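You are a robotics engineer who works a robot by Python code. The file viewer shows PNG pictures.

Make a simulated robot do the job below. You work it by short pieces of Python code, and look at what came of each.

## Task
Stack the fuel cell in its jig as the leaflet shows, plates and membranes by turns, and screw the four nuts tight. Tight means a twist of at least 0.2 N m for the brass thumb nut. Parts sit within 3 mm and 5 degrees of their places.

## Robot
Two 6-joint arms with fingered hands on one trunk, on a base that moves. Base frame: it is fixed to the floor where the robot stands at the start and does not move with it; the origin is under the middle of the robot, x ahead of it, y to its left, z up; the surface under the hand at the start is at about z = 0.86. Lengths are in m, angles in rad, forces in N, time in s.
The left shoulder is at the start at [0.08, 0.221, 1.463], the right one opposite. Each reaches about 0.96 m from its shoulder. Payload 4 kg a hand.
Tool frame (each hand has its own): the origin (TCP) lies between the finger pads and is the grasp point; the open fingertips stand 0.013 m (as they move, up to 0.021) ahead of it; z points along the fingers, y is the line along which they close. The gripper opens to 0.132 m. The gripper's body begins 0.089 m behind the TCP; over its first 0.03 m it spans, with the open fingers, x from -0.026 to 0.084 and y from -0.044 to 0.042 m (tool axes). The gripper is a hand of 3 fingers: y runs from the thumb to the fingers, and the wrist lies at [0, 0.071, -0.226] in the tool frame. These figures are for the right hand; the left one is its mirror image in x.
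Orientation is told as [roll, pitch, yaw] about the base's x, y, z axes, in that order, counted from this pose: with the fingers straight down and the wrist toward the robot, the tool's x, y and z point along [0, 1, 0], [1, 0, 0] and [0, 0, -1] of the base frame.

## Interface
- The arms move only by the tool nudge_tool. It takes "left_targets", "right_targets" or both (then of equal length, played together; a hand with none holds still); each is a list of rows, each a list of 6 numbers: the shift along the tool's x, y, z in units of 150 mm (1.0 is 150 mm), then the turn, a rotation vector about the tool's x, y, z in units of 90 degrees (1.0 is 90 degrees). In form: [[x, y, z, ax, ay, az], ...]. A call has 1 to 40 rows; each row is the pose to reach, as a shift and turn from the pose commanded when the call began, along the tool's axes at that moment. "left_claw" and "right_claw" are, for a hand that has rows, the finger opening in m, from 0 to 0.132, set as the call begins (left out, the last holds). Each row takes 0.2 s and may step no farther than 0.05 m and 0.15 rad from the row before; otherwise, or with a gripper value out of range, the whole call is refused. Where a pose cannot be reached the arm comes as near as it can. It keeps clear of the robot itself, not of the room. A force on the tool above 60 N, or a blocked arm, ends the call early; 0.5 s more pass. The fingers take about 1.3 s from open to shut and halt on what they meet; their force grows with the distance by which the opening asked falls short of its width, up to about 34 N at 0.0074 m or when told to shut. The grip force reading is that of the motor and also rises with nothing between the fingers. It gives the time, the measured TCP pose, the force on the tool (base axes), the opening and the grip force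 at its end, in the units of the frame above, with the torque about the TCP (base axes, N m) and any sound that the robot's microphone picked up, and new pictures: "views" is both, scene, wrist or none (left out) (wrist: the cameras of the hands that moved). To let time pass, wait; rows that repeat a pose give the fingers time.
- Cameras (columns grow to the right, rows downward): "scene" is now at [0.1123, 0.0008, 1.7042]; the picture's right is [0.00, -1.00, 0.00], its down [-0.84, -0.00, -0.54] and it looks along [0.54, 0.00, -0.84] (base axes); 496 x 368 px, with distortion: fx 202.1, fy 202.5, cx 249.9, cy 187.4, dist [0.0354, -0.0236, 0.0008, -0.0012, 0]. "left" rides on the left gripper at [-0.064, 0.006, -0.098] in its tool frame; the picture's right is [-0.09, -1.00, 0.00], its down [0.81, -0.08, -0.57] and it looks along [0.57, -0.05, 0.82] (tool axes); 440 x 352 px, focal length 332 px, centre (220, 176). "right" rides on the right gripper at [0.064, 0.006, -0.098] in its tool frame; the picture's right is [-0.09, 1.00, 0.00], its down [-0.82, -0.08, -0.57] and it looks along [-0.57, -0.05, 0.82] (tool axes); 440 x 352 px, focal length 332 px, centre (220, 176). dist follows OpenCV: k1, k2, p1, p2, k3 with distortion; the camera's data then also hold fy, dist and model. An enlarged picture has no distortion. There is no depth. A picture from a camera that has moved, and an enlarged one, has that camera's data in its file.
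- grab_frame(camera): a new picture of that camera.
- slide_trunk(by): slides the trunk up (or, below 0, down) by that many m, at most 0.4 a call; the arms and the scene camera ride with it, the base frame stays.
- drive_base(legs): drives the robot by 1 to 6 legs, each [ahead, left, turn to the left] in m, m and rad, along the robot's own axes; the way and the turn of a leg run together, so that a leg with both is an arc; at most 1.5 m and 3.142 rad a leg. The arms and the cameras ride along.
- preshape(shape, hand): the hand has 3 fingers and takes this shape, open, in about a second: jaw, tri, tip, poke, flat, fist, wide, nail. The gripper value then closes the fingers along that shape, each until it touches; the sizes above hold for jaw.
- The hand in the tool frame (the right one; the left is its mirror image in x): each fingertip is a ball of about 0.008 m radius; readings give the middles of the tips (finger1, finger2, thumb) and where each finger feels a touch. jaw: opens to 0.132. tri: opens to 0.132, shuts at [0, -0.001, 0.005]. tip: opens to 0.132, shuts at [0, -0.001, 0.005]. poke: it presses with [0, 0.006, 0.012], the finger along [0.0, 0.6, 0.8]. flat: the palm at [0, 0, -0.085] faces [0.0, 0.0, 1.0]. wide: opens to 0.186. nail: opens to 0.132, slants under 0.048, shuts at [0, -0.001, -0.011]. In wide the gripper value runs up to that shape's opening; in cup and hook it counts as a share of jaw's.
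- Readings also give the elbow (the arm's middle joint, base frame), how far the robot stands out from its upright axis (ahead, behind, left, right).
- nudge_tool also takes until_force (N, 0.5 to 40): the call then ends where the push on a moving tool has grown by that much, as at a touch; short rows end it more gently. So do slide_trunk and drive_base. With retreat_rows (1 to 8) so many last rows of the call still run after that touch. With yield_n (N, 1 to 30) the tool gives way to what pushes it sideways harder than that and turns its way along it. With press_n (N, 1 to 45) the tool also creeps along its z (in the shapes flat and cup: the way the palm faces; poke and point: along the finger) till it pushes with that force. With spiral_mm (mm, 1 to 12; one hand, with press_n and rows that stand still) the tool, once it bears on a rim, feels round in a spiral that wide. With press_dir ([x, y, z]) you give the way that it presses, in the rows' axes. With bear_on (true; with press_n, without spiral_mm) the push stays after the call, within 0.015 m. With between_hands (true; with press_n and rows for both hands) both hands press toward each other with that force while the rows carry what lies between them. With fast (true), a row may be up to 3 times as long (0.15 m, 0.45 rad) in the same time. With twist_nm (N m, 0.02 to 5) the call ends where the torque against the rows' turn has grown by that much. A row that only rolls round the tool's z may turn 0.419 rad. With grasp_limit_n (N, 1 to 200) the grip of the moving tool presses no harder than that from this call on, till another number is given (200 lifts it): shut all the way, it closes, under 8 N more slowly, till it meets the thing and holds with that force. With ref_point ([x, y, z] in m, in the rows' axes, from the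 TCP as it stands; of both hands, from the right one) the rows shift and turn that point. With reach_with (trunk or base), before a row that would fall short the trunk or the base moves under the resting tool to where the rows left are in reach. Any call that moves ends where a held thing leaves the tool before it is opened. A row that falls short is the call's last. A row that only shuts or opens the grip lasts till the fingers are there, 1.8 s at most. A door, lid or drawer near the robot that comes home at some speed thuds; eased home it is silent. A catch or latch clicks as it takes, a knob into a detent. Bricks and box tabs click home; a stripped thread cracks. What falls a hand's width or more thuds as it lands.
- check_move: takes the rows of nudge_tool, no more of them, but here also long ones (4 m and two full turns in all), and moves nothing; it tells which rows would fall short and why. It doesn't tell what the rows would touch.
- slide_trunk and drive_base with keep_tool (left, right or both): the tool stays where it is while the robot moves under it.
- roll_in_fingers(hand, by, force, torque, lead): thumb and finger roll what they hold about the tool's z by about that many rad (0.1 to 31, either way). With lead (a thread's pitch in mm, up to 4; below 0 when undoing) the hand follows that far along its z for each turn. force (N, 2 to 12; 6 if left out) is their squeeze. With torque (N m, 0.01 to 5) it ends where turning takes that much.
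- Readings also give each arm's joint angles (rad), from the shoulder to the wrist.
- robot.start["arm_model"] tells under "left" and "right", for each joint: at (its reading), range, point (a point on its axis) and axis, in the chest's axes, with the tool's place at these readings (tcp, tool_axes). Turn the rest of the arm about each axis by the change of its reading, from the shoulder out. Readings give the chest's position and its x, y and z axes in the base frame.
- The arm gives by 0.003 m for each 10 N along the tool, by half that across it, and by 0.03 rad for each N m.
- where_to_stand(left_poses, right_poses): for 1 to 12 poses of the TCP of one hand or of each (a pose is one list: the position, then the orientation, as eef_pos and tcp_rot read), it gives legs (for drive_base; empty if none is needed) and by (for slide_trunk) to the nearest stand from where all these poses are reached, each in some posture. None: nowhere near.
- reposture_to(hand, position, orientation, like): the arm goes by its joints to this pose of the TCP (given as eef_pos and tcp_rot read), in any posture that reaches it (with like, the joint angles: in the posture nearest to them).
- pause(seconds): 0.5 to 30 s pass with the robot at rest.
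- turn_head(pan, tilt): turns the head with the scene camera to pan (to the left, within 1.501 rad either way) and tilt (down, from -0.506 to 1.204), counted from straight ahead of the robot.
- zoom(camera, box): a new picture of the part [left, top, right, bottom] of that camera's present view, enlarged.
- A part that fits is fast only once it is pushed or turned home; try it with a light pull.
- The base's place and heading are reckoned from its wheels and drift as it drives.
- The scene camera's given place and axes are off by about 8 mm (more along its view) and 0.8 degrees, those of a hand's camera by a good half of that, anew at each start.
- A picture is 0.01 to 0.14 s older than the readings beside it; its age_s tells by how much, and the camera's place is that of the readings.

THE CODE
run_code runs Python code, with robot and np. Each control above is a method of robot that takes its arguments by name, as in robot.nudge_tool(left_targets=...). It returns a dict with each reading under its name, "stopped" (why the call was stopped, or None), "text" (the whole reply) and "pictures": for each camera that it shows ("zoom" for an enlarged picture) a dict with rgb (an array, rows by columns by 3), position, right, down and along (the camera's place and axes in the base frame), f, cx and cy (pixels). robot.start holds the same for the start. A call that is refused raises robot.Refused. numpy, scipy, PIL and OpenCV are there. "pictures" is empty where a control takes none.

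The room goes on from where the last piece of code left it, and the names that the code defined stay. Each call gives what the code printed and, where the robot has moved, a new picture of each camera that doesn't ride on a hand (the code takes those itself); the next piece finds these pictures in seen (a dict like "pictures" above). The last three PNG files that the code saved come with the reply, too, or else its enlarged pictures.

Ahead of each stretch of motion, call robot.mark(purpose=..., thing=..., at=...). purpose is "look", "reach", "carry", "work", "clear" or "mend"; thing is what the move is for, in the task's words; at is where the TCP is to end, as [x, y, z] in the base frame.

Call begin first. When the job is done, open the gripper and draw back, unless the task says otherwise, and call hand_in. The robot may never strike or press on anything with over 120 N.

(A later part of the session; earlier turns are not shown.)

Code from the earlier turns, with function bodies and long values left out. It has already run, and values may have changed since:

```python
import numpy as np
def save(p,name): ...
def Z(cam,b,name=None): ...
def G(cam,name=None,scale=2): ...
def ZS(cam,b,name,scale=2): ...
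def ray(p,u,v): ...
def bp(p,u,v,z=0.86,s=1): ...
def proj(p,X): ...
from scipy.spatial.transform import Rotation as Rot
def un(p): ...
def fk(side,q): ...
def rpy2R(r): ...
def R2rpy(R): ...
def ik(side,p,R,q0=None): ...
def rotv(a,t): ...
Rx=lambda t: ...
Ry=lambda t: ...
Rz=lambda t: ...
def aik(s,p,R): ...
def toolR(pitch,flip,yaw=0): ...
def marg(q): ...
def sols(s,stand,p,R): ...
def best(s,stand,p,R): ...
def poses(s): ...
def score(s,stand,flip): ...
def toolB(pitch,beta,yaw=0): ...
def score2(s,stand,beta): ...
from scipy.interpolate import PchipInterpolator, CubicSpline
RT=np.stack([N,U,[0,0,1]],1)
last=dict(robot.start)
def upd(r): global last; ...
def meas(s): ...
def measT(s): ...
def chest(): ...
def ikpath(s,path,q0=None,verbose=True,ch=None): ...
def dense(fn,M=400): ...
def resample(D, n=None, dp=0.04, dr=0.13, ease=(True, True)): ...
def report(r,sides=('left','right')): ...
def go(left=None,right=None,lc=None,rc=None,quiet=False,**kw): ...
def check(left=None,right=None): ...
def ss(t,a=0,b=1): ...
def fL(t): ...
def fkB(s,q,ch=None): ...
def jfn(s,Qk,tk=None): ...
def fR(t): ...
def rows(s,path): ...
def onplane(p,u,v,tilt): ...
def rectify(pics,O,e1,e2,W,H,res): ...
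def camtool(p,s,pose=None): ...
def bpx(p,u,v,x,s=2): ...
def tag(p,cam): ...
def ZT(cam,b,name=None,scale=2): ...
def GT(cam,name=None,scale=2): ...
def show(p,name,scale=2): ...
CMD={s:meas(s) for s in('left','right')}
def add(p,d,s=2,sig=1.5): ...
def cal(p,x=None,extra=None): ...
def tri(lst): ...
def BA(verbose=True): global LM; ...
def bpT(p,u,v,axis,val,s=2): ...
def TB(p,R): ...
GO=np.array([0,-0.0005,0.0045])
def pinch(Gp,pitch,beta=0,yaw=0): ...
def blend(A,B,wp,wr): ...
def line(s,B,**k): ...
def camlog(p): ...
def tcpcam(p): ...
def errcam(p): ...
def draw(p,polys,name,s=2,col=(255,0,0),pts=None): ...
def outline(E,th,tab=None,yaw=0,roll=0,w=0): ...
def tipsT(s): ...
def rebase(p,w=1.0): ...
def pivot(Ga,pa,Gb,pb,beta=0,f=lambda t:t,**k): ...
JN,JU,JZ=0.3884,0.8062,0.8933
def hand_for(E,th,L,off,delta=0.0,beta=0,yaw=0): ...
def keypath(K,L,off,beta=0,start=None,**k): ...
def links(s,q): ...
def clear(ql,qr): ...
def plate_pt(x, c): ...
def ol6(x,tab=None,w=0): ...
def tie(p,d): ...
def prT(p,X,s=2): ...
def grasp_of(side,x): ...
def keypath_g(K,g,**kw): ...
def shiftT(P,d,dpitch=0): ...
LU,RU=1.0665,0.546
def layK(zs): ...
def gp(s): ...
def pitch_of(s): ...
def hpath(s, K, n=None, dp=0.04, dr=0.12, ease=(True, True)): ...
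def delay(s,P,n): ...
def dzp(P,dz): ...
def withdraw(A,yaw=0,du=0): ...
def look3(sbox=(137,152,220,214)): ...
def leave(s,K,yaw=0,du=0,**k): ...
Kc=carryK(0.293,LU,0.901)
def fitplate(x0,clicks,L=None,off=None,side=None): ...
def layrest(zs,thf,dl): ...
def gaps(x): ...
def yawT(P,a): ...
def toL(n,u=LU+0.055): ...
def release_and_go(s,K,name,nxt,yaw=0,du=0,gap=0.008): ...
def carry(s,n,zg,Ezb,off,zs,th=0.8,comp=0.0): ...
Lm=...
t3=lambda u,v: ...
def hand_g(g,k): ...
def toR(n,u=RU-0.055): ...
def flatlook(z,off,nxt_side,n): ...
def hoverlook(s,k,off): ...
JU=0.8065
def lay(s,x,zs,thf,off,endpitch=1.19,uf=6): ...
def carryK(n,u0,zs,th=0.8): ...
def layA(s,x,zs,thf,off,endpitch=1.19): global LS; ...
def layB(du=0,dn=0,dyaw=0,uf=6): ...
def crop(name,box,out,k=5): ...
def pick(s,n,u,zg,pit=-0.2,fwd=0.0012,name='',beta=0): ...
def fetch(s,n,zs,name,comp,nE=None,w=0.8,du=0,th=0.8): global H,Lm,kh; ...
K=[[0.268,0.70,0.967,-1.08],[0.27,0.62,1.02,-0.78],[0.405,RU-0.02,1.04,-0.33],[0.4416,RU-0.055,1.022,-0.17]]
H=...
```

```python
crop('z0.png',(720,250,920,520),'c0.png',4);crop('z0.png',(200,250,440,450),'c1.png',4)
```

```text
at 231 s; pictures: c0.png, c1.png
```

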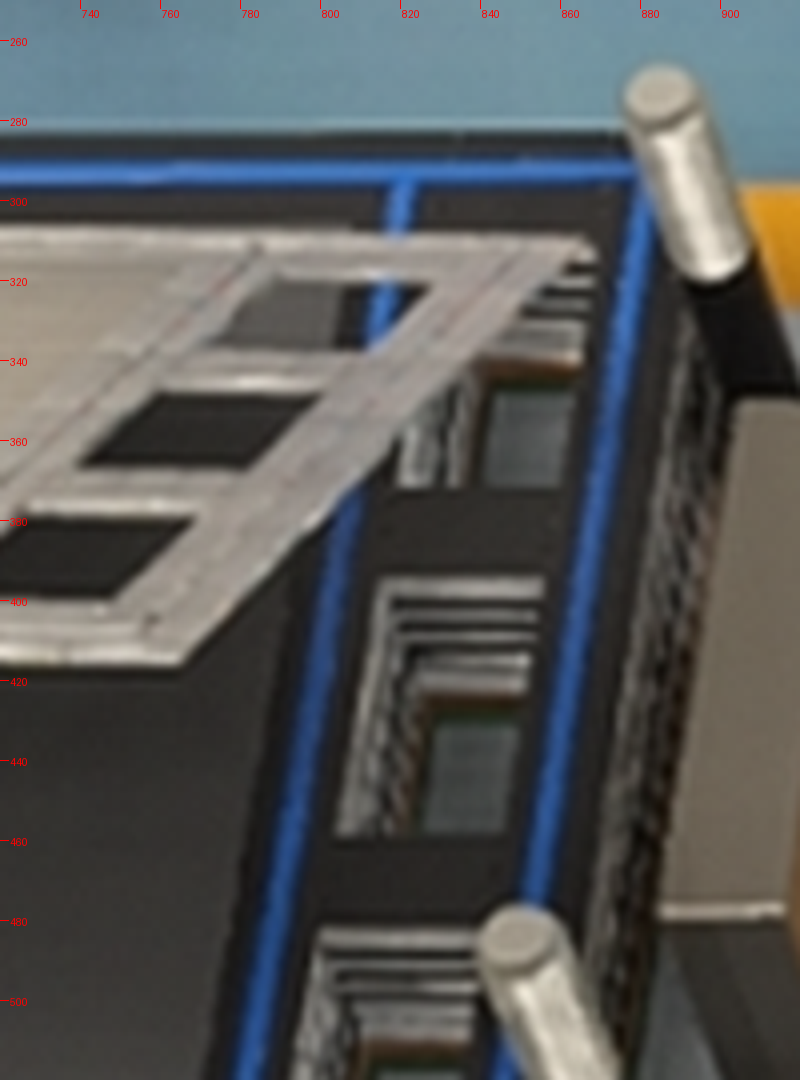

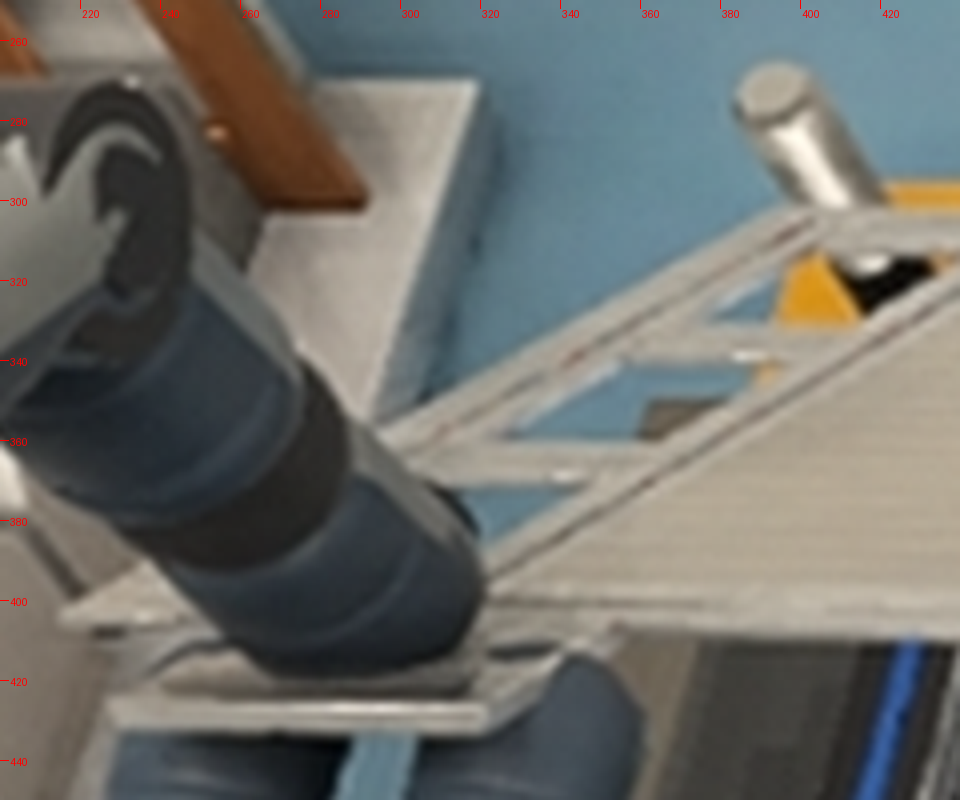

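```python
tie(H['s'],dict(rBR=(885.5,273.5),rFR=(849.5,485),rBL=(393,273),pB=(586,234),pF=(661,558)))
tie(H['o'],dict(rBR=(201,560)))
tie(H['l'],dict(rFL=(281,12),pB=(507,151)))
cl=[(H['s'],(0,-.085,0),(867,310)),(H['s'],(0,.085,0),(395,302)),(H['s'],(0,-.085,.13),(766,414)),(H['s'],(0,.085,.13),(215,405)),(H['s'],(0,.041,.154),(321,429)),(H['s'],(0,.069,.154),(227,428)),(H['l'],(0,.085,0),(477,18)),(H['l'],(0,-.085,.13),(389,652)),(H['o'],(0,-.085,0),(299,577))]
x=fitplate([0.42,JU,0.955,0.87,0,0],cl,Lm,0.055,'left')
```

```text
scene landmark offsets [[0.6, 0.3], [0.5, -0.3], [1.0, 0.2], [0.6, 0.4], [0.4, 0.0]]
right landmark offsets [[9.6, -2.0]]
left landmark offsets [[-0.2, -0.1], [1.7, -1.1]]
fit E [0.4186 0.8062 0.9526] th,yaw,roll [ 0.8756 -0.0098  0.0109] res [ 0.3  1.3  0.6  0.6 -1.2  0.8 -0.2 -0.5  0.3  0.9  0.9  0.1  1.6 -6.5  2.3  4.2 -0.5 -0.3]
 side offsets mm: rear edge -0.3, front edge -0.2
 grip [-0.0005  0.0552  0.1421] rel rot (plate axes) [-0.04   0.075  0.016]
at 231 s; pictures: none, as the robot has not moved
```

```python
H=layA('left',x,0.9196,1.40,0.055)
crop('z0.png',(740,230,930,490),'c0.png',4);crop('z0.png',(290,230,490,490),'c1.png',4)
```

```text
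left rows 14 min margins [1.25 0.83 9.   0.32 0.68 1.22 0.66] max step [0.01 0.02 0.   0.06 0.16 0.05 0.16] end [ 0.62 -0.31  0.    1.77  2.18 -0.78  1.05]
every row is in reach
left fingertips at the last pose, as now bent (base frame): [[0.875, 0.31, 0.936], [0.855, 0.296, 0.936], [0.867, 0.301, 0.949]]
left T [0.323  0.8617 0.989 ] err mm [ 0.8 -0.3  0.7] rot [ 0.    -0.002 -0.   ] gap 0.003 grip 34.2 F [-0.9 -0.3 -1. ] q [ 0.58 -0.3   0.    2.03  1.52 -0.61  1.74]
clock: 233.3 | left_touch: [[-0.011, 0.0013, 0.0028], [0.0122, 0.0018, 0.0043], [0.0006, -0.0017, 0.0022]] | left joints allow a turn about the tool's z of: [5.411, -0.349]
left cam-derived err mm [ 1.5 -0.4 -0.4] [-0.0021 -0.001  -0.0022]
right cam-derived err mm [-1.5  0.3 -0.7] [ 0.0038 -0.001   0.002 ]
[(895.9, 264.5), (449.0, 262.8), (302.7, 430.2), (350.6, 430.5), (320.2, 466.7), (406.3, 467.1), (434.4, 430.8), (812.7, 432.6), (895.9, 264.5)]
{'rBL': (392.5, 248.8), 'rBR': (884.5, 249.2), 'rFL': (328.8, 458.4), 'rFR': (848.7, 460.9), 'pB': (585.5, 209.7), 'pF': (660.5, 533.5)}
at 233 s; pictures: scene, z2.png, c0.png, c1.png
```

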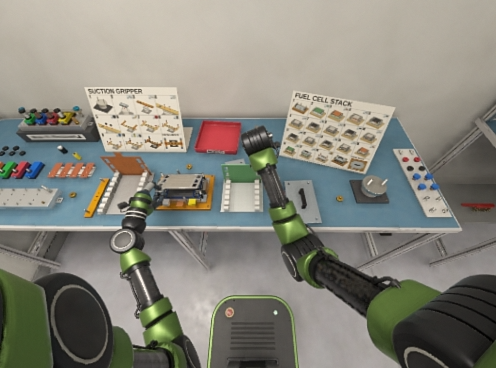

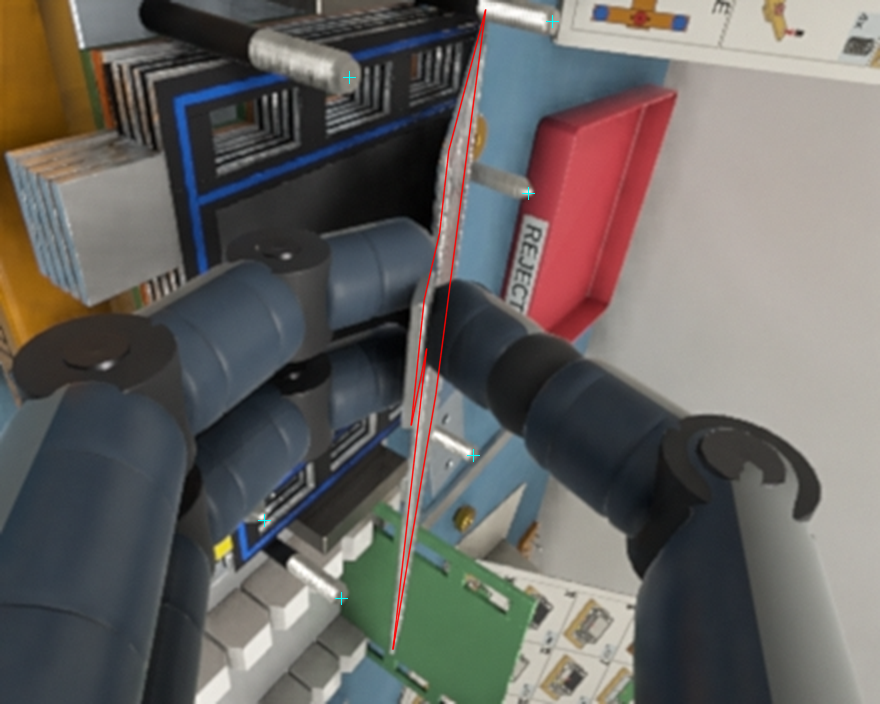

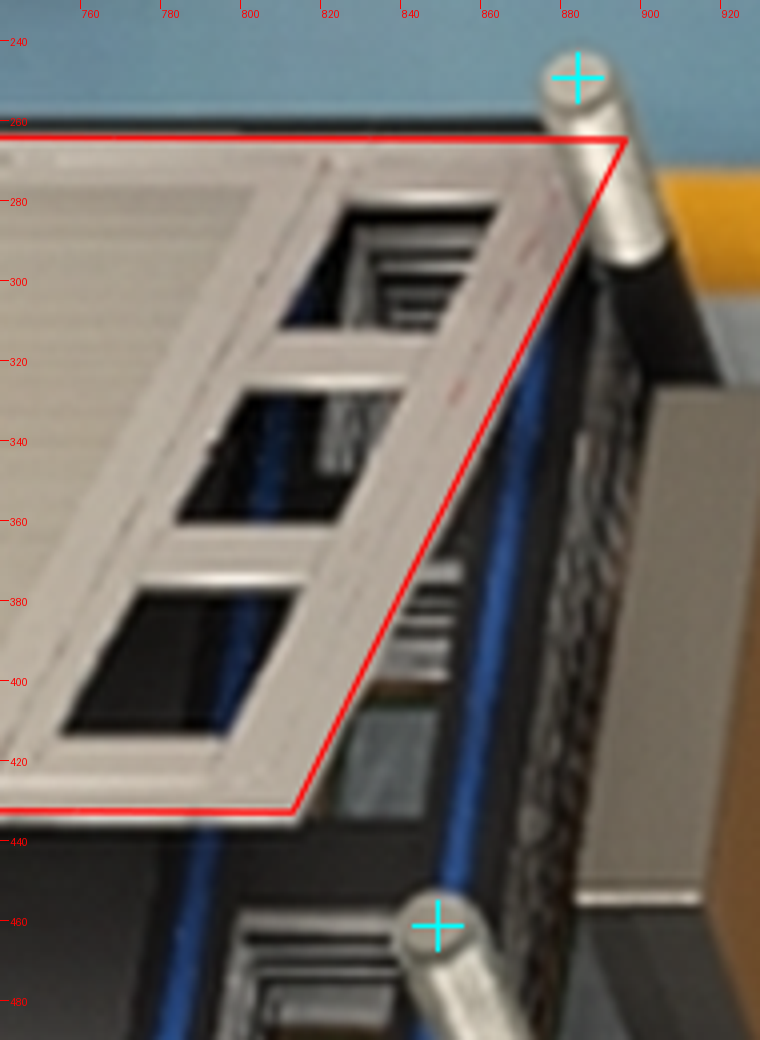

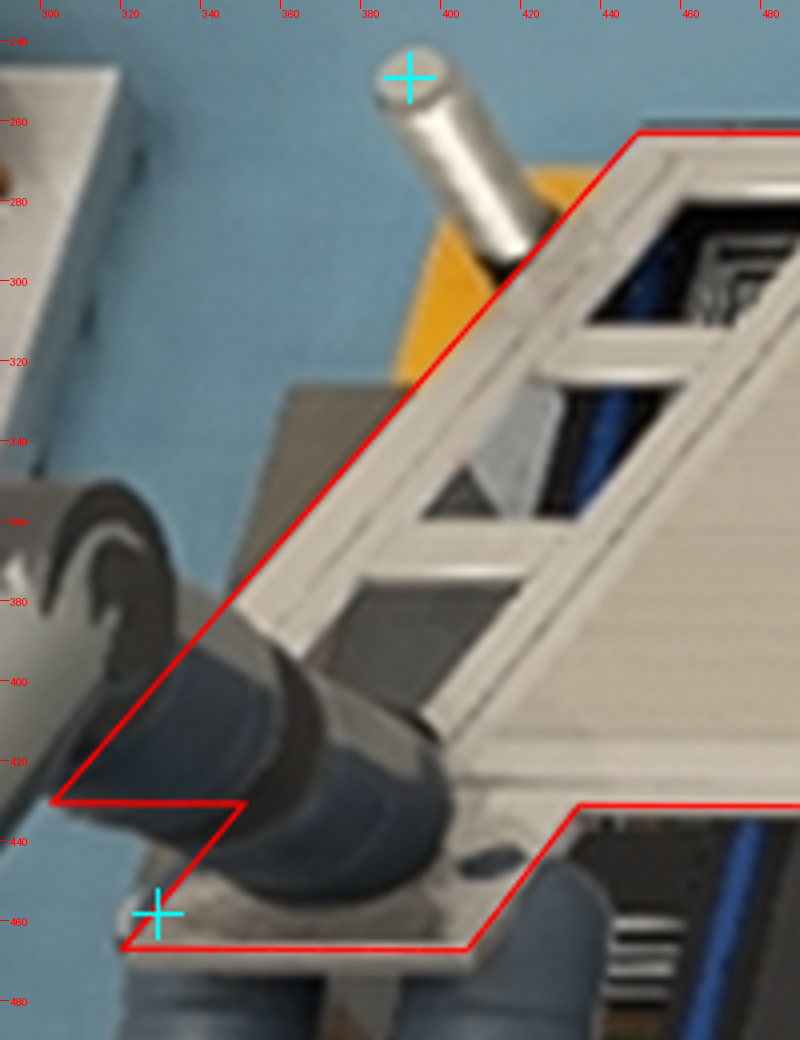

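```python
H=layB(0.0003,0.0004)
```

```text
left T [0.3096 0.8626 0.944 ] err mm [ 0.9  0.4 -0.5] rot [-0.002  0.002  0.002] gap 0.003 grip 34.3 F [-0.3 -1.  -0.2] q [ 0.63 -0.32  0.    1.78  2.17 -0.78  1.08]
clock: 235.6 | left_touch: [[-0.0105, 0.0012, 0.0029], [0.0118, 0.002, 0.0023], [-0.0002, -0.0006, 0.0025]] | left joints allow a turn about the tool's z of: [5.061, -0.698]
[[-0.0122, 0.005, 0.004], [0.012, 0.006, 0.004], [0.0, -0.0061, 0.0017]] [-0.08, -0.04, 0.04]
left cam-derived err mm [ 2.9  0.8 -0.5] [-0.0032  0.0002  0.0001]
right cam-derived err mm [-1.4  0.4 -0.7] [ 0.0038 -0.0011  0.0021]
at 236 s; pictures: scene, z0.png, z1.png
```

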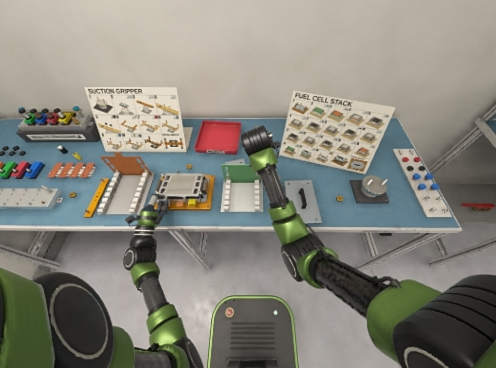

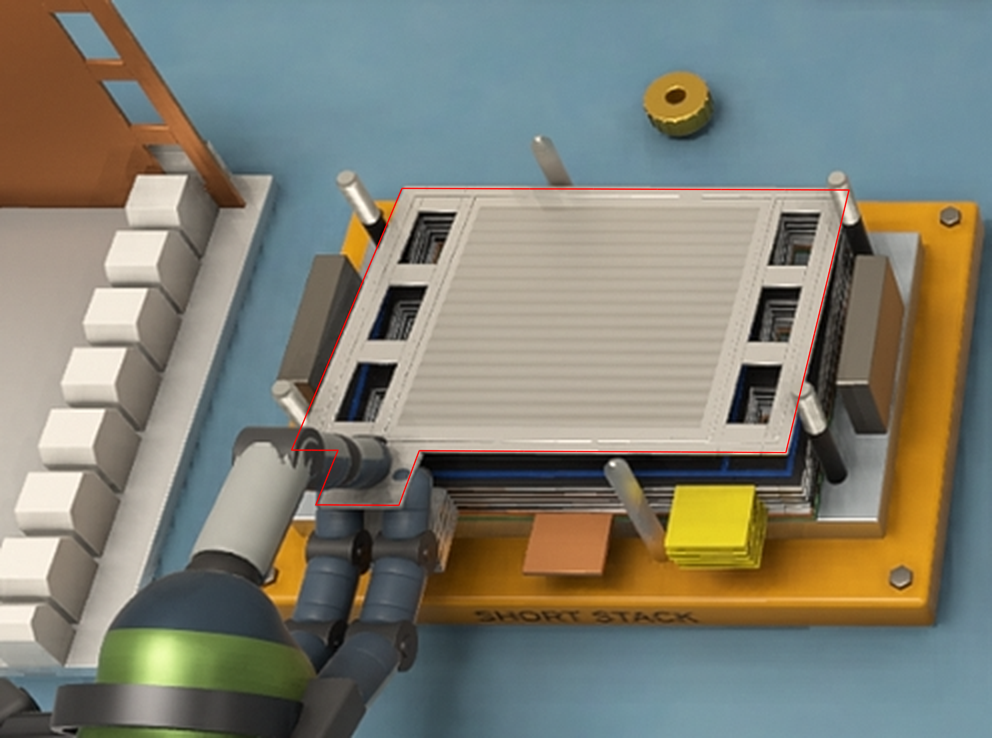

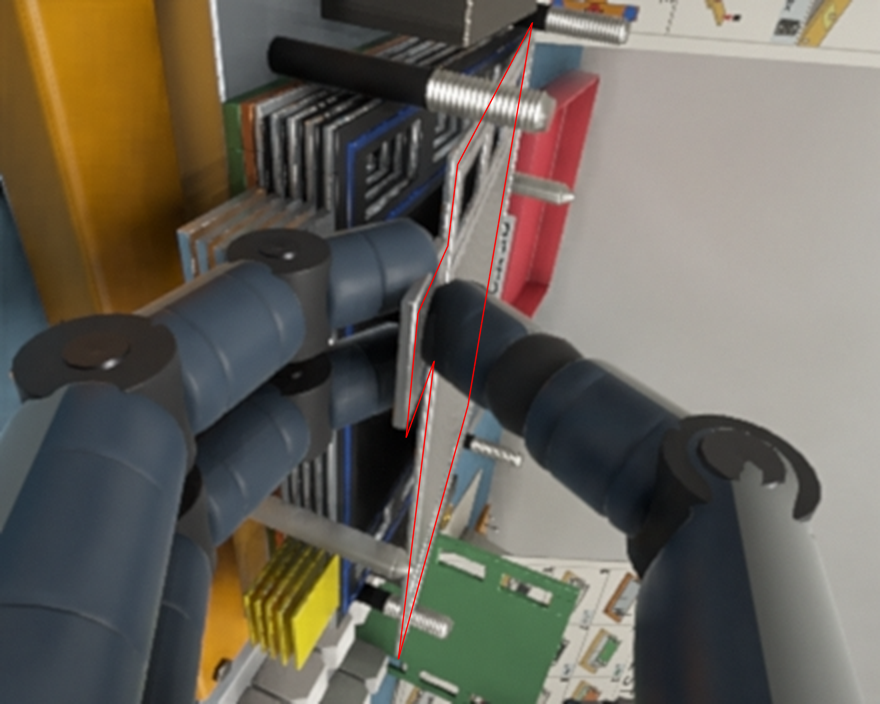

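```python
print(np.array(Kc).round(3) if 'Kc' in globals() else None)
print(last['chest'] if 'chest' in last else [k for k in last.keys()])
```

```text
[[0.293 1.066 0.882 0.014 0.014]
 [0.287 1.066 0.905 0.06  0.03 ]
 [0.285 1.066 0.935 0.17  0.03 ]
 [0.291 1.036 0.975 0.38  0.02 ]
 [0.37  0.906 0.985 0.66  0.   ]
 [0.41  0.824 0.98  0.78  0.   ]
 [0.412 0.806 0.962 0.8   0.   ]
 [0.412 0.806 0.938 0.8   0.   ]]
['stopped', 'text', 'clock', 'left_eef_pos', 'left_tcp_rot', 'left_ft_force', 'left_moment', 'left_finger_gap', 'left_grip_force', 'left_shape', 'left_fingertips', 'left_joint angles', 'left_elbow', 'right_eef_pos', 'right_tcp_rot', 'right_ft_force', 'right_moment', 'right_finger_gap', 'right_grip_force', 'right_shape', 'right_fingertips', 'right_joint angles', 'right_elbow', 'trunk travel left (down, up)', 'robot x, y, heading', 'stands out', 'chest position', 'chest axes', 'head pan, tilt', 'pictures', 'arm_model', "left joints allow a turn about the tool's z of", "right joints allow a turn about the tool's z of", 'left_mean force', 'right_mean force', 'right_touch', 'left_touch']
at 236 s; pictures: none, as the robot has not moved
```

```python
def gnom(off,L,beta): return (np.array([0,off,L]),toolB(0,beta))
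for beta in (0,0.12,-0.12):
    g=gnom(0,0.1425,beta)
    K=[[0.418,JU,0.955,0.62,-0.06],[0.44,JU,0.924,0.8,-0.1],[0.4517,JU,0.922,1.08,0.0],[0.4527,JU,0.922,1.46,0.29]]
    P=keypath_g(K,g,dp=0.03,dr=0.12);W=withdraw(P[-1])
    print('beta',beta,'wrist T',(RT.T@(P[-1][0]+P[-1][1]@np.array([0,0.071,-0.226]))).round(3))
    Q=ikpath('left',P+W);r=check(left=P+W)
```

```text
beta 0 wrist T [0.071 0.806 0.962]
left rows 12 min margins [1.41 0.68 9.   0.25 0.44 1.25 0.25] max step [0.02 0.07 0.   0.12 0.74 0.21 0.75] end [ 0.45 -0.48  0.    1.89  2.37 -0.65  0.81]
left hand would fall short: row 6, 9, 10, 11, 12 (row 6: the arm would meet the robot's body; short by 0.02 m and 0.017 rad; the last pose is in reach with the trunk moved by 0.1 m; with reach_with the robot looks for a place from which the rows are in reach)
left fingertips at the last pose, as now bent (base frame): [[0.81, 0.302, 0.935], [0.792, 0.286, 0.935], [0.803, 0.292, 0.947]]
beta 0.12 wrist T [0.073 0.835 0.962]
left rows 12 min margins [1.3  0.72 9.   0.28 0.67 1.18 0.33] max step [0.03 0.07 0.   0.12 0.49 0.17 0.51] end [ 0.57 -0.44  0.    1.86  2.16 -0.82  1.06]
left hand would fall short: row 12 (row 12: the arm would meet the robot's body; short by 0.011 m and 0.0 rad; the last pose is in reach with the trunk moved by 0.05 m; with reach_with the robot looks for a place from which the rows are in reach)
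left fingertips at the last pose, as now bent (base frame): [[0.811, 0.301, 0.935], [0.791, 0.288, 0.935], [0.803, 0.292, 0.947]]
beta -0.12 wrist T [0.073 0.778 0.962]
left rows 12 min margins [1.56 0.65 9.   0.24 0.04 1.31 0.13] max step [0.02 0.07 0.   0.12 1.41 0.24 1.39] end [ 0.31 -0.5   0.    1.9   2.75 -0.52  0.39]
left hand would fall short: row 4, 9, 10, 11, 12 (row 4: the arm can't take that pose from this posture; short by 0.009 m and 0.035 rad; the last pose is in reach with the trunk moved by 0.1 m; with reach_with the robot looks for a place from which the rows are in reach)
left fingertips at the last pose, as now bent (base frame): [[0.809, 0.302, 0.935], [0.793, 0.285, 0.935], [0.803, 0.292, 0.947]]
at 236 s; pictures: scene
```

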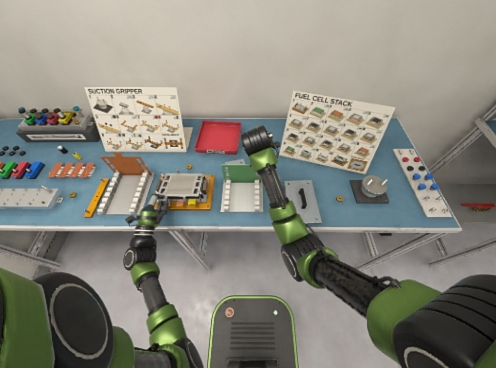

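```python
def hpath2(s,K,A=None,k0=None,dp=0.04,dr=0.12,ease=(True,True)):
    # K rows: Gn,Gu,Gz,pitch,beta,yaw
    A=A or CMD[s];sv=CMD[s];CMD[s]=A;k0=k0 if k0 is not None else [*gp(s),pitch_of(s),0,0];CMD[s]=sv
    K=np.array([np.r_[k,np.zeros(6-len(k))] for k in [k0]+list(K)],float)
    d=np.r_[0,np.cumsum(np.linalg.norm(np.diff(K[:,:3],axis=0),axis=1)+0.1*np.linalg.norm(np.diff(K[:,3:],axis=0),axis=1)+1e-6)];f=PchipInterpolator(d/d[-1],K,axis=0)
    dr0=Rot.from_matrix(A[1]@pinch(K[0,:3],*K[0,3:])[1].T).as_rotvec()
    def fn(t):
        x=f(t);R=Rot.from_rotvec(dr0*(1-ss(t,0.15,0.8))).as_matrix()@RT@toolB(*x[3:]);return RT@x[:3]-R@GO,R
    return resample(dense(fn,300),dp=dp,dr=dr,ease=ease)
BC=0.16
W=withdraw(CMD['left'])
Pgo=W+hpath2('left',[[0.264,0.905,0.968,-1.08,0.0],[0.265,0.97,1.028,-0.78,0.04],[0.44,LU-0.025,1.062,-0.33,0.13],[0.4830,LU,1.038,-0.17,BC]],A=W[-1])
Q=ikpath('left',Pgo);check(left=Pgo)
g=gnom(0,0.1425,BC)
Kcu=[[0.483,LU,0.882,0.014,0.014],[0.477,LU,0.905,0.05,0.02],[0.47,LU,0.935,0.14,0.0],[0.455,LU-0.03,0.978,0.3,-0.02],[0.43,JU+0.10,0.992,0.52,-0.05],[0.418,JU+0.018,0.988,0.6,-0.06],[0.418,JU,0.972,0.62,-0.06],[0.418,JU,0.955,0.62,-0.06]]
Pc=keypath_g(Kcu,g,dp=0.035,dr=0.11);Q=ikpath('left',Pc,q0=Q[-1])
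P=keypath_g([[0.418,JU,0.955,0.62,-0.06],[0.44,JU,0.924,0.8,-0.1],[0.4517,JU,0.922,1.08,0.0],[0.4527,JU,0.922,1.46,0.29]],g,dp=0.03,dr=0.12);W2=withdraw(P[-1])
Q=ikpath('left',P+W2,q0=Q[-1]);check(left=Pc[::2]+P+W2);None
```

```text
left rows 18 min margins [0.92 0.77 9.   0.46 0.68 0.72 0.43] max step [0.1  0.14 0.   0.22 0.25 0.1  0.29] end [ 0.64  0.82  0.    1.06  0.63 -1.25  2.54]
every row is in reach
left fingertips at the last pose, as now bent (base frame): [[1.139, 0.31, 1.035], [1.12, 0.295, 1.038], [1.137, 0.294, 1.04]]
left rows 14 min margins [1.16 1.05 9.   0.22 2.1  0.56 0.2 ] max step [0.07 0.1  0.   0.2  0.07 0.09 0.04] end [ 0.42 -0.11  0.    2.3   0.67 -0.95  2.74]
left rows 12 min margins [1.26 0.73 9.   0.3  0.72 1.13 0.35] max step [0.03 0.07 0.   0.12 0.44 0.16 0.47] end [ 0.61 -0.42  0.    1.85  2.11 -0.88  1.12]
left hand would fall short: row 19 (row 19: the arm would meet the robot's body; short by 0.004 m and 0.0 rad; the last pose is in reach with the trunk moved by 0.05 m; with reach_with the robot looks for a place from which the rows are in reach)
left fingertips at the last pose, as now bent (base frame): [[0.812, 0.3, 0.935], [0.791, 0.288, 0.935], [0.803, 0.292, 0.947]]
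at 236 s; pictures: scene
```

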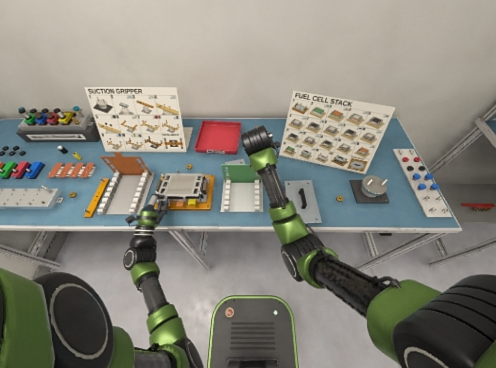

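```python
robot.mark(purpose='clear',thing='steel plate 6',at=list(Pgo[4][0]))
go(left=[CMD['left']],lc=0.008)
robot.mark(purpose='reach',thing='copper plate',at=list(Pgo[-1][0]))
go(left=Pgo)
H=look3((132,158,215,220))
draw(H['s'],[outline([JN+0.065,JU,0.9206],np.pi/2,0.055)],'z0.png')
draw(H['l'],[outline([0.484,LU,0.867],0,0)],'z1.png');show(H['l'],'z2.png')
```

```text
left T [0.3094 0.8625 0.9443] err mm [ 0.7  0.3 -0.2] rot [-0.002  0.003  0.004] gap 0.0067 grip 0.1 F [-1.4  0.1  0.6] q [ 0.63 -0.32  0.    1.78  2.16 -0.78  1.08]
clock: 236.4 | left_mean force: [-0.24, 0.86, 0.51] | left_touch: [[-0.0119, 0.0292, -0.0006], -, [-0.0003, -0.0014, 0.0041]] | right_mean force: [0.16, -0.22, 0.09] | left joints allow a turn about the tool's z of: [5.061, -0.698]
left T [0.484  1.0684 1.0412] err mm [ 2.2  1.2 -1.1] rot [-0.003  0.002  0.001] gap 0.008 grip 0.0 F [-0.1 -0.8  0.3] q [ 0.64  0.81  0.    1.09  0.62 -1.27  2.55]
clock: 240.5 | left joints allow a turn about the tool's z of: [1.047, -0.349]
left cam-derived err mm [ 3.4 -1.3 -0.9] [-0.0048  0.0021 -0.0008]
right cam-derived err mm [-1.5  0.6 -0.6] [ 0.0036 -0.0014  0.0021]
at 241 s; pictures: scene, z0.png, z1.png, z2.png
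```

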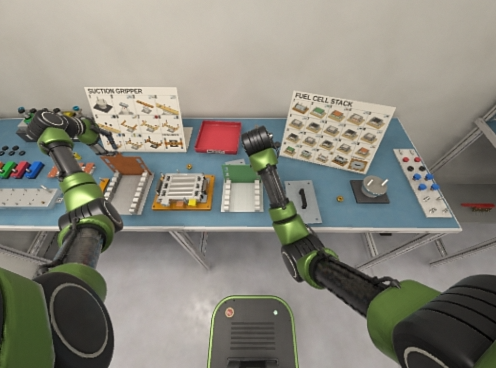

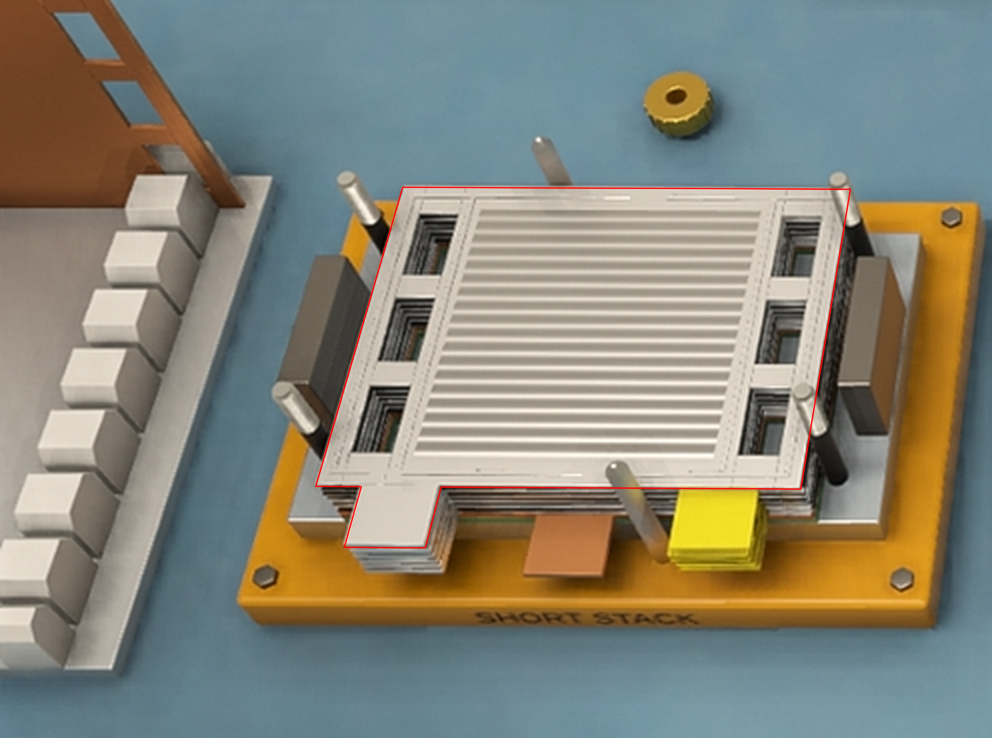

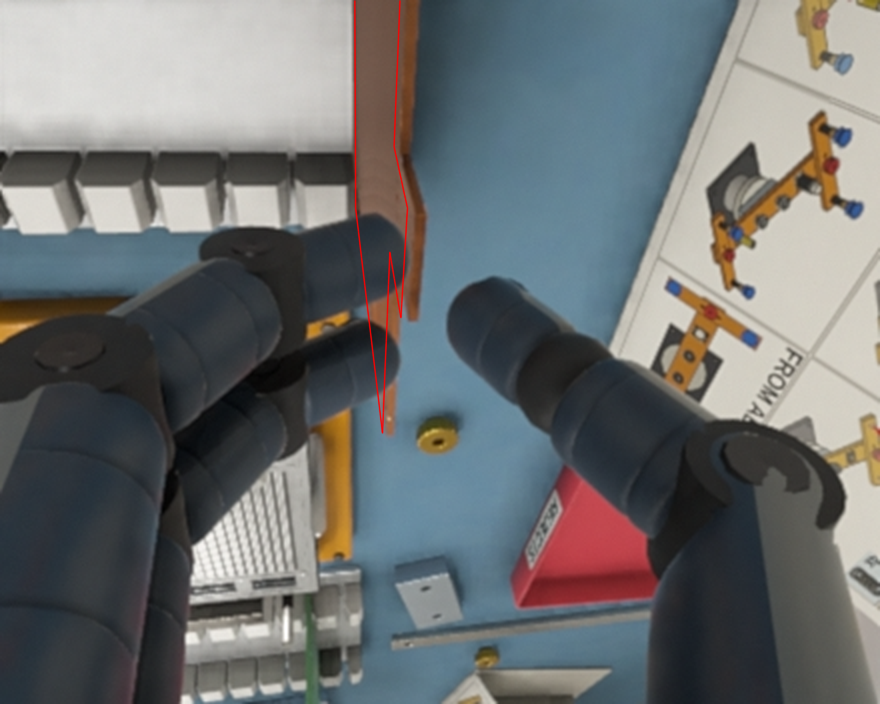

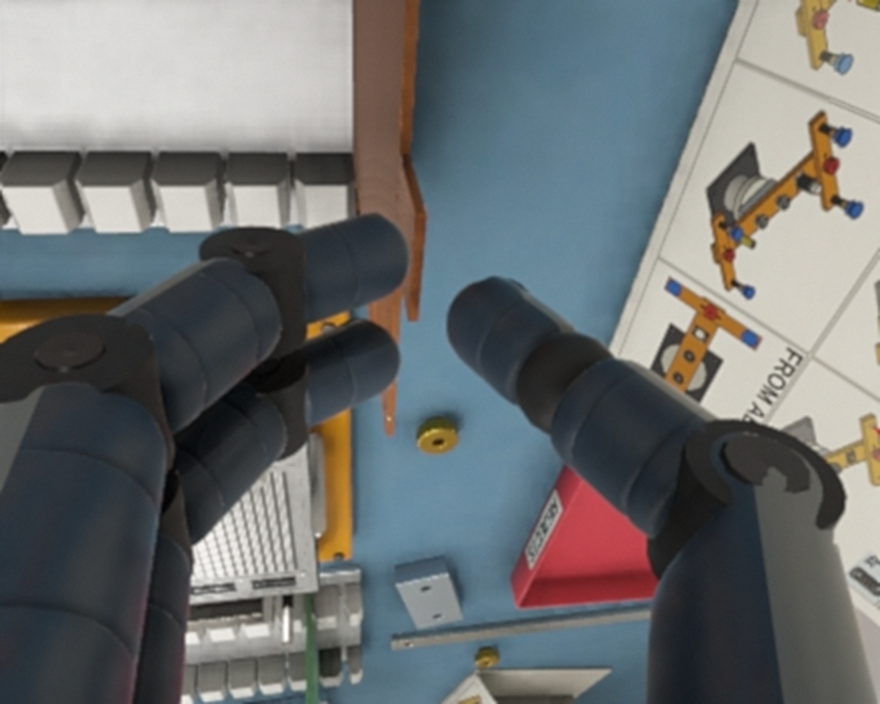

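```python
crop('z2.png',(360,130,480,450),'c0.png',3)
for uv in [(420,208),(413,320)]: print(bpT(H['l'],*uv,2,1.021))
for uv in [(406,155),(389,434)]: print(bpT(H['l'],*uv,2,0.997))
print(bpT(H['l'],354,100,2,0.867))
```

```text
[0.4865 1.0804 1.021 ]
[0.4869 1.0515 1.021 ]
[0.4868 1.0784 0.997 ]
[0.4863 0.9804 0.997 ]
[0.4837 1.0319 0.867 ]
at 241 s; pictures: c0.png
```

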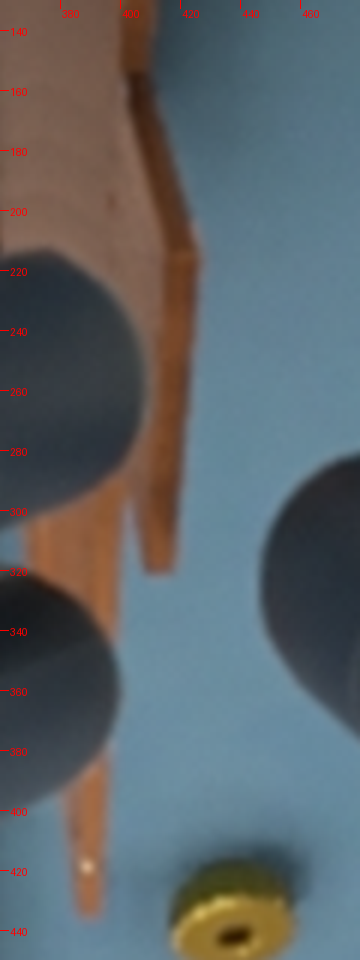

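```python
rebase(H['l'],0.9)
if pick('left',0.4862,1.0658,1.0095,pit=-0.17,fwd=0.0008,name='copper plate',beta=BC):
    gcu=gnom(0,0.1425,BC)
    P0=pivot(gp('left'),-0.17,[0.4835,1.0658,1.0245],0.0,beta=BC,dp=0.007,dr=0.1,ease=(True,False))
    Kcu=[[0.4855,1.0658,0.882,0.014,0.014],[0.480,1.0658,0.905,0.05,0.02],[0.472,1.0658,0.935,0.14,0.0],[0.457,LU-0.03,0.978,0.3,-0.02],[0.432,JU+0.10,0.992,0.52,-0.05],[0.420,JU+0.018,0.988,0.6,-0.06],[0.420,JU,0.972,0.62,-0.06],[0.420,JU,0.957,0.62,-0.06]]
    P=P0+keypath_g(Kcu,gcu,dp=0.032,dr=0.1,ease=(True,True))
    Q=ikpath('left',P);print(min(clear(q,last['right_joint angles']) for q in Q));r=check(left=P)
    if 'short' not in r['text']:
        go(left=P);print(last['left_fingertips'],last['left_moment'])
        H=hoverlook('left',Kcu[-1],0)
```

```text
left T [0.4829 1.0694 1.0139] err mm [-1.3  2.9  0.1] rot [ 0.004  0.001 -0.   ] gap 0.008 grip 0.0 F [-0.4 -0.3 -0.3] q [ 0.64  0.79  0.    1.05  0.64 -1.22  2.5 ]
clock: 242.2 | left joints allow a turn about the tool's z of: [0.873, -0.349]
left cam-derived err mm [-0.7  2.4 -0.8] [0.0022 0.0018 0.0014]
left T [0.4836 1.0686 1.0117] err mm [-1.3  2.1 -2.1] rot [0.002 0.006 0.   ] gap 0.0024 grip 34.1 F [-0.8 -1.  -1.3] q [ 0.64  0.79  0.    1.05  0.63 -1.22  2.51]
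clock: 244.0 | left_touch: [[-0.0118, 0.0015, 0.0055], [0.0107, 0.0012, 0.0053], [-0.0007, -0.0021, 0.0008]] | left joints allow a turn about the tool's z of: [0.873, -0.349]
[[-0.0123, 0.0065, 0.0046], [0.0121, 0.0064, 0.0044], [0.0002, -0.0071, 0.0018]]
left rows 18 min margins [1.16 1.05 9.   0.21 2.1  0.56 0.19] max step [0.07 0.1  0.   0.19 0.06 0.09 0.03] end [ 0.42 -0.1   0.    2.32  0.66 -0.97  2.75]
0.3438087606984844
every row is in reach
left fingertips at the last pose, as now bent (base frame): [[0.845, 0.261, 1.066], [0.825, 0.247, 1.069], [0.841, 0.247, 1.078]]
left T [0.3326 0.8085 1.075 ] err mm [-1.4  1.3 -1.1] rot [ 0.    -0.004  0.005] gap 0.002 grip 34.0 F [-0.1 -0.4 -3.8] q [ 0.43 -0.12  0.    2.33  0.67 -0.96  2.74]
clock: 249.0 | left_touch: [[-0.0126, 0.0017, 0.0049], [0.0103, 0.0011, 0.0048], [-0.001, -0.001, 0.0008]] | left joints allow a turn about the tool's z of: [1.571, -0.175]
[[-0.0123, 0.0065, 0.0046], [0.0121, 0.0064, 0.0044], [0.0002, -0.0071, 0.0018]] [0.14, 0.09, 0.0]
left cam-derived err mm [-1.4  2.6 -1.1] [-0.0022 -0.0029  0.0052]
right cam-derived err mm [-1.2  0.6 -0.8] [ 0.0035 -0.001   0.0021]
scene {'rBL': (391, 273), 'rBR': (885, 274), 'rFL': (328, 483), 'rFR': (849, 486), 'pB': (585, 234), 'pF': (660, 559)}
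own {'rBL': (472, -306), 'rBR': (420, 250), 'rFL': (130, -357), 'rFR': (233, 319), 'pB': (485, -51), 'pF': (124, 182)}
other {'rBL': (201, 1001), 'rBR': (191, 563), 'rFL': (628, 1067), 'rFR': (778, 625), 'pB': (83, 818), 'pF': (857, 785)}
at 249 s; pictures: scene, z0.png, z1.png, z2.png
```

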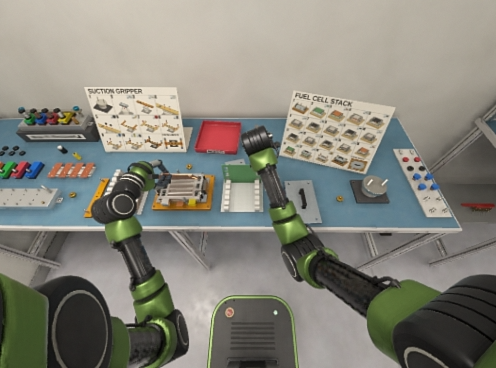

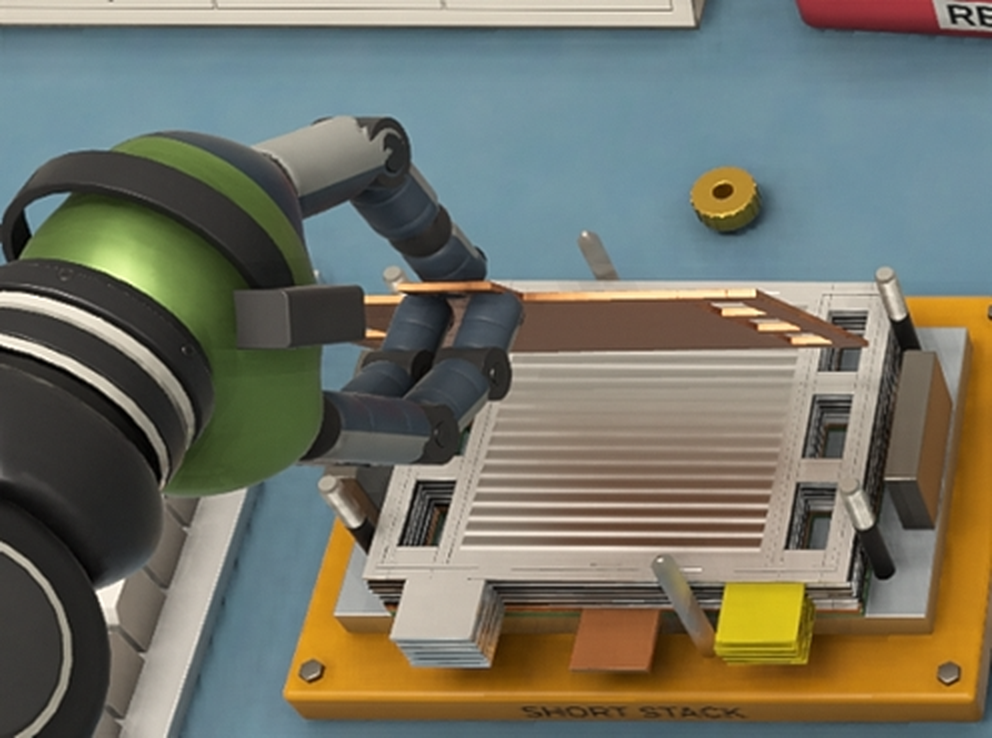

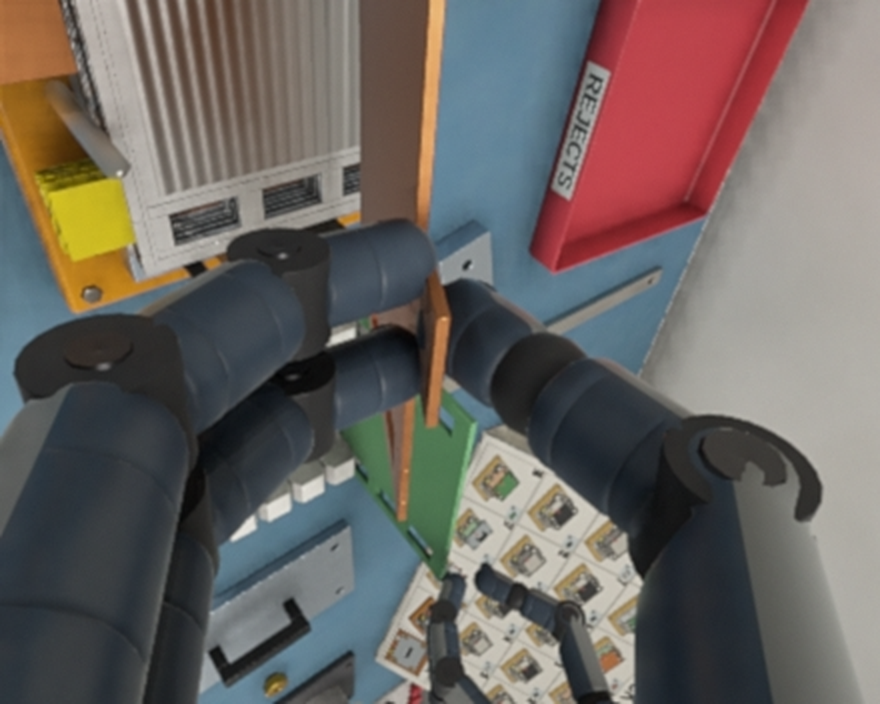

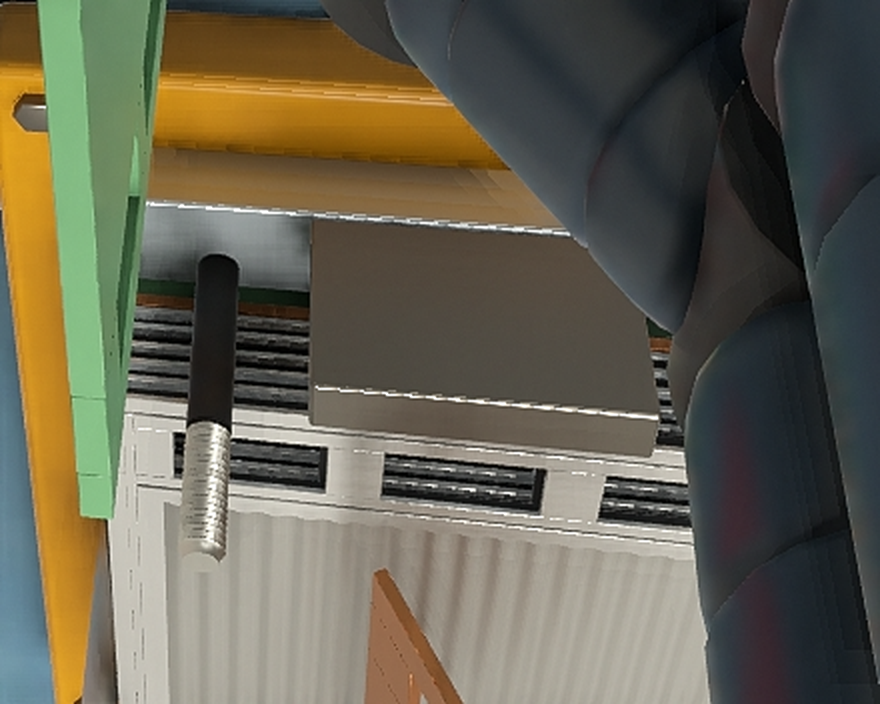

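```python
crop('z0.png',(700,250,920,380),'c0.png',4);crop('z0.png',(340,250,560,380),'c1.png',4);crop('z1.png',(360,250,480,540),'c2.png',3)
```

```text
at 249 s; pictures: c0.png, c1.png, c2.png
```

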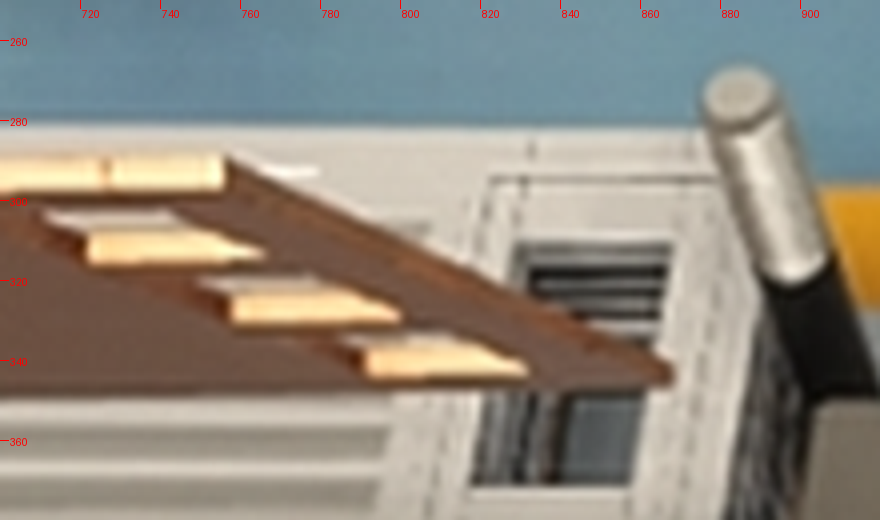

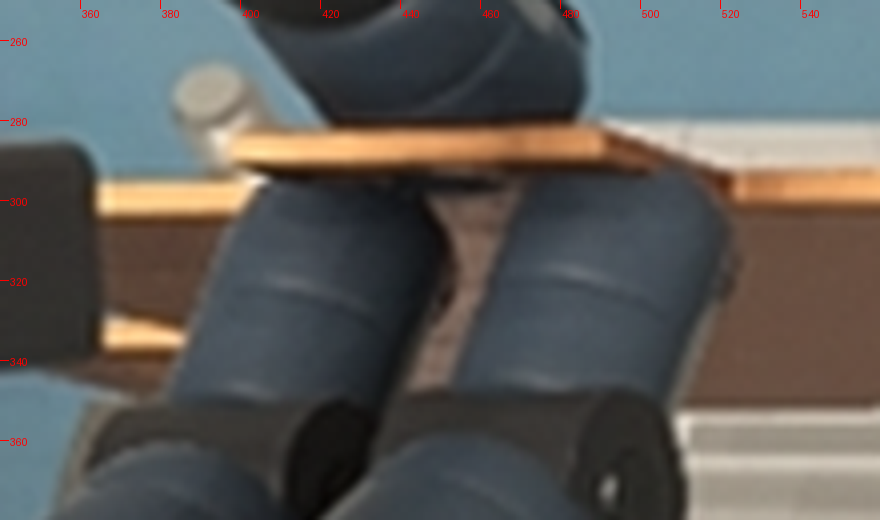

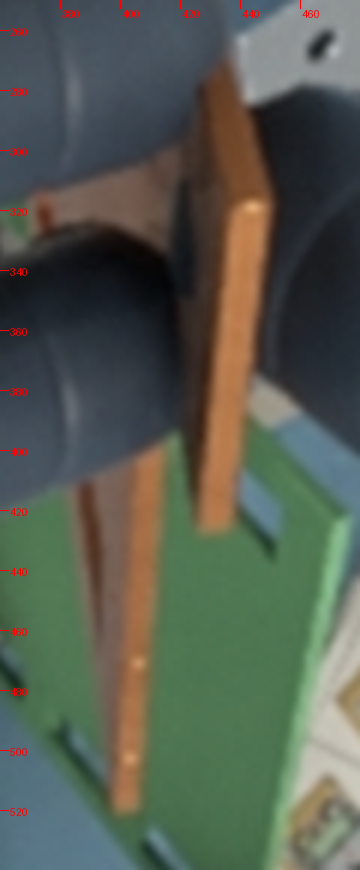

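```python
tie(H['s'],dict(rBR=(885,273.5),rFR=(849.5,486),rBL=(393,273),pB=(586,234),pF=(661,559),rFL=(329,483)))
tie(H['o'],dict(rBR=(202,560)))
tie(H['l'],dict(pF=(121,174)))
cl=[(H['s'],(0,-.085,0),(868,343)),(H['s'],(0,-.085,.13),(756,293)),(H['s'],(0,-.014,.154),(491,286)),(H['s'],(0,.014,.154),(398,287)),(H['s'],(0,-.014,.13),(523,297)),(H['o'],(0,-.085,0),(380,571))]
H['l'].pop('off',None)
cl+=[(H['l'],(0,-.085,.13),(402,520)),(H['l'],(0,-.014,.154),(432,427)),(H['l'],(0,.014,.154),(444,317))]
x=fitplate([0.40,JU,0.945,0.5,0,0],cl,0.1425,0,'left')
draw(H['s'],[ol6(x,0)],'c0.png') if 'ol6' in globals() else None
```

```text
scene landmark offsets [[0.3, -0.1], [0.7, 0.0], [1.5, -0.2], [1.0, 0.1], [0.8, 0.3], [1.4, -0.4]]
right landmark offsets [[10.9, -3.2]]
left landmark offsets [[-2.7, -8.2]]
fit E [0.4042 0.8043 0.9475] th,yaw,roll [ 0.4971  0.0108 -0.0246] res [ 0.9  0.9 -1.4  0.7 -1.6  1.2 -2.7  2.  -0.2  1.2 -1.5 -4.4  0.7  0.2  1.3  0.3  1.3  1.8]
 side offsets mm: rear edge -2.2, front edge -0.1
 grip [ 0.001  -0.0001  0.1423] rel rot (plate axes) [-0.146 -0.181 -0.028]
at 249 s; pictures: c0.png
```

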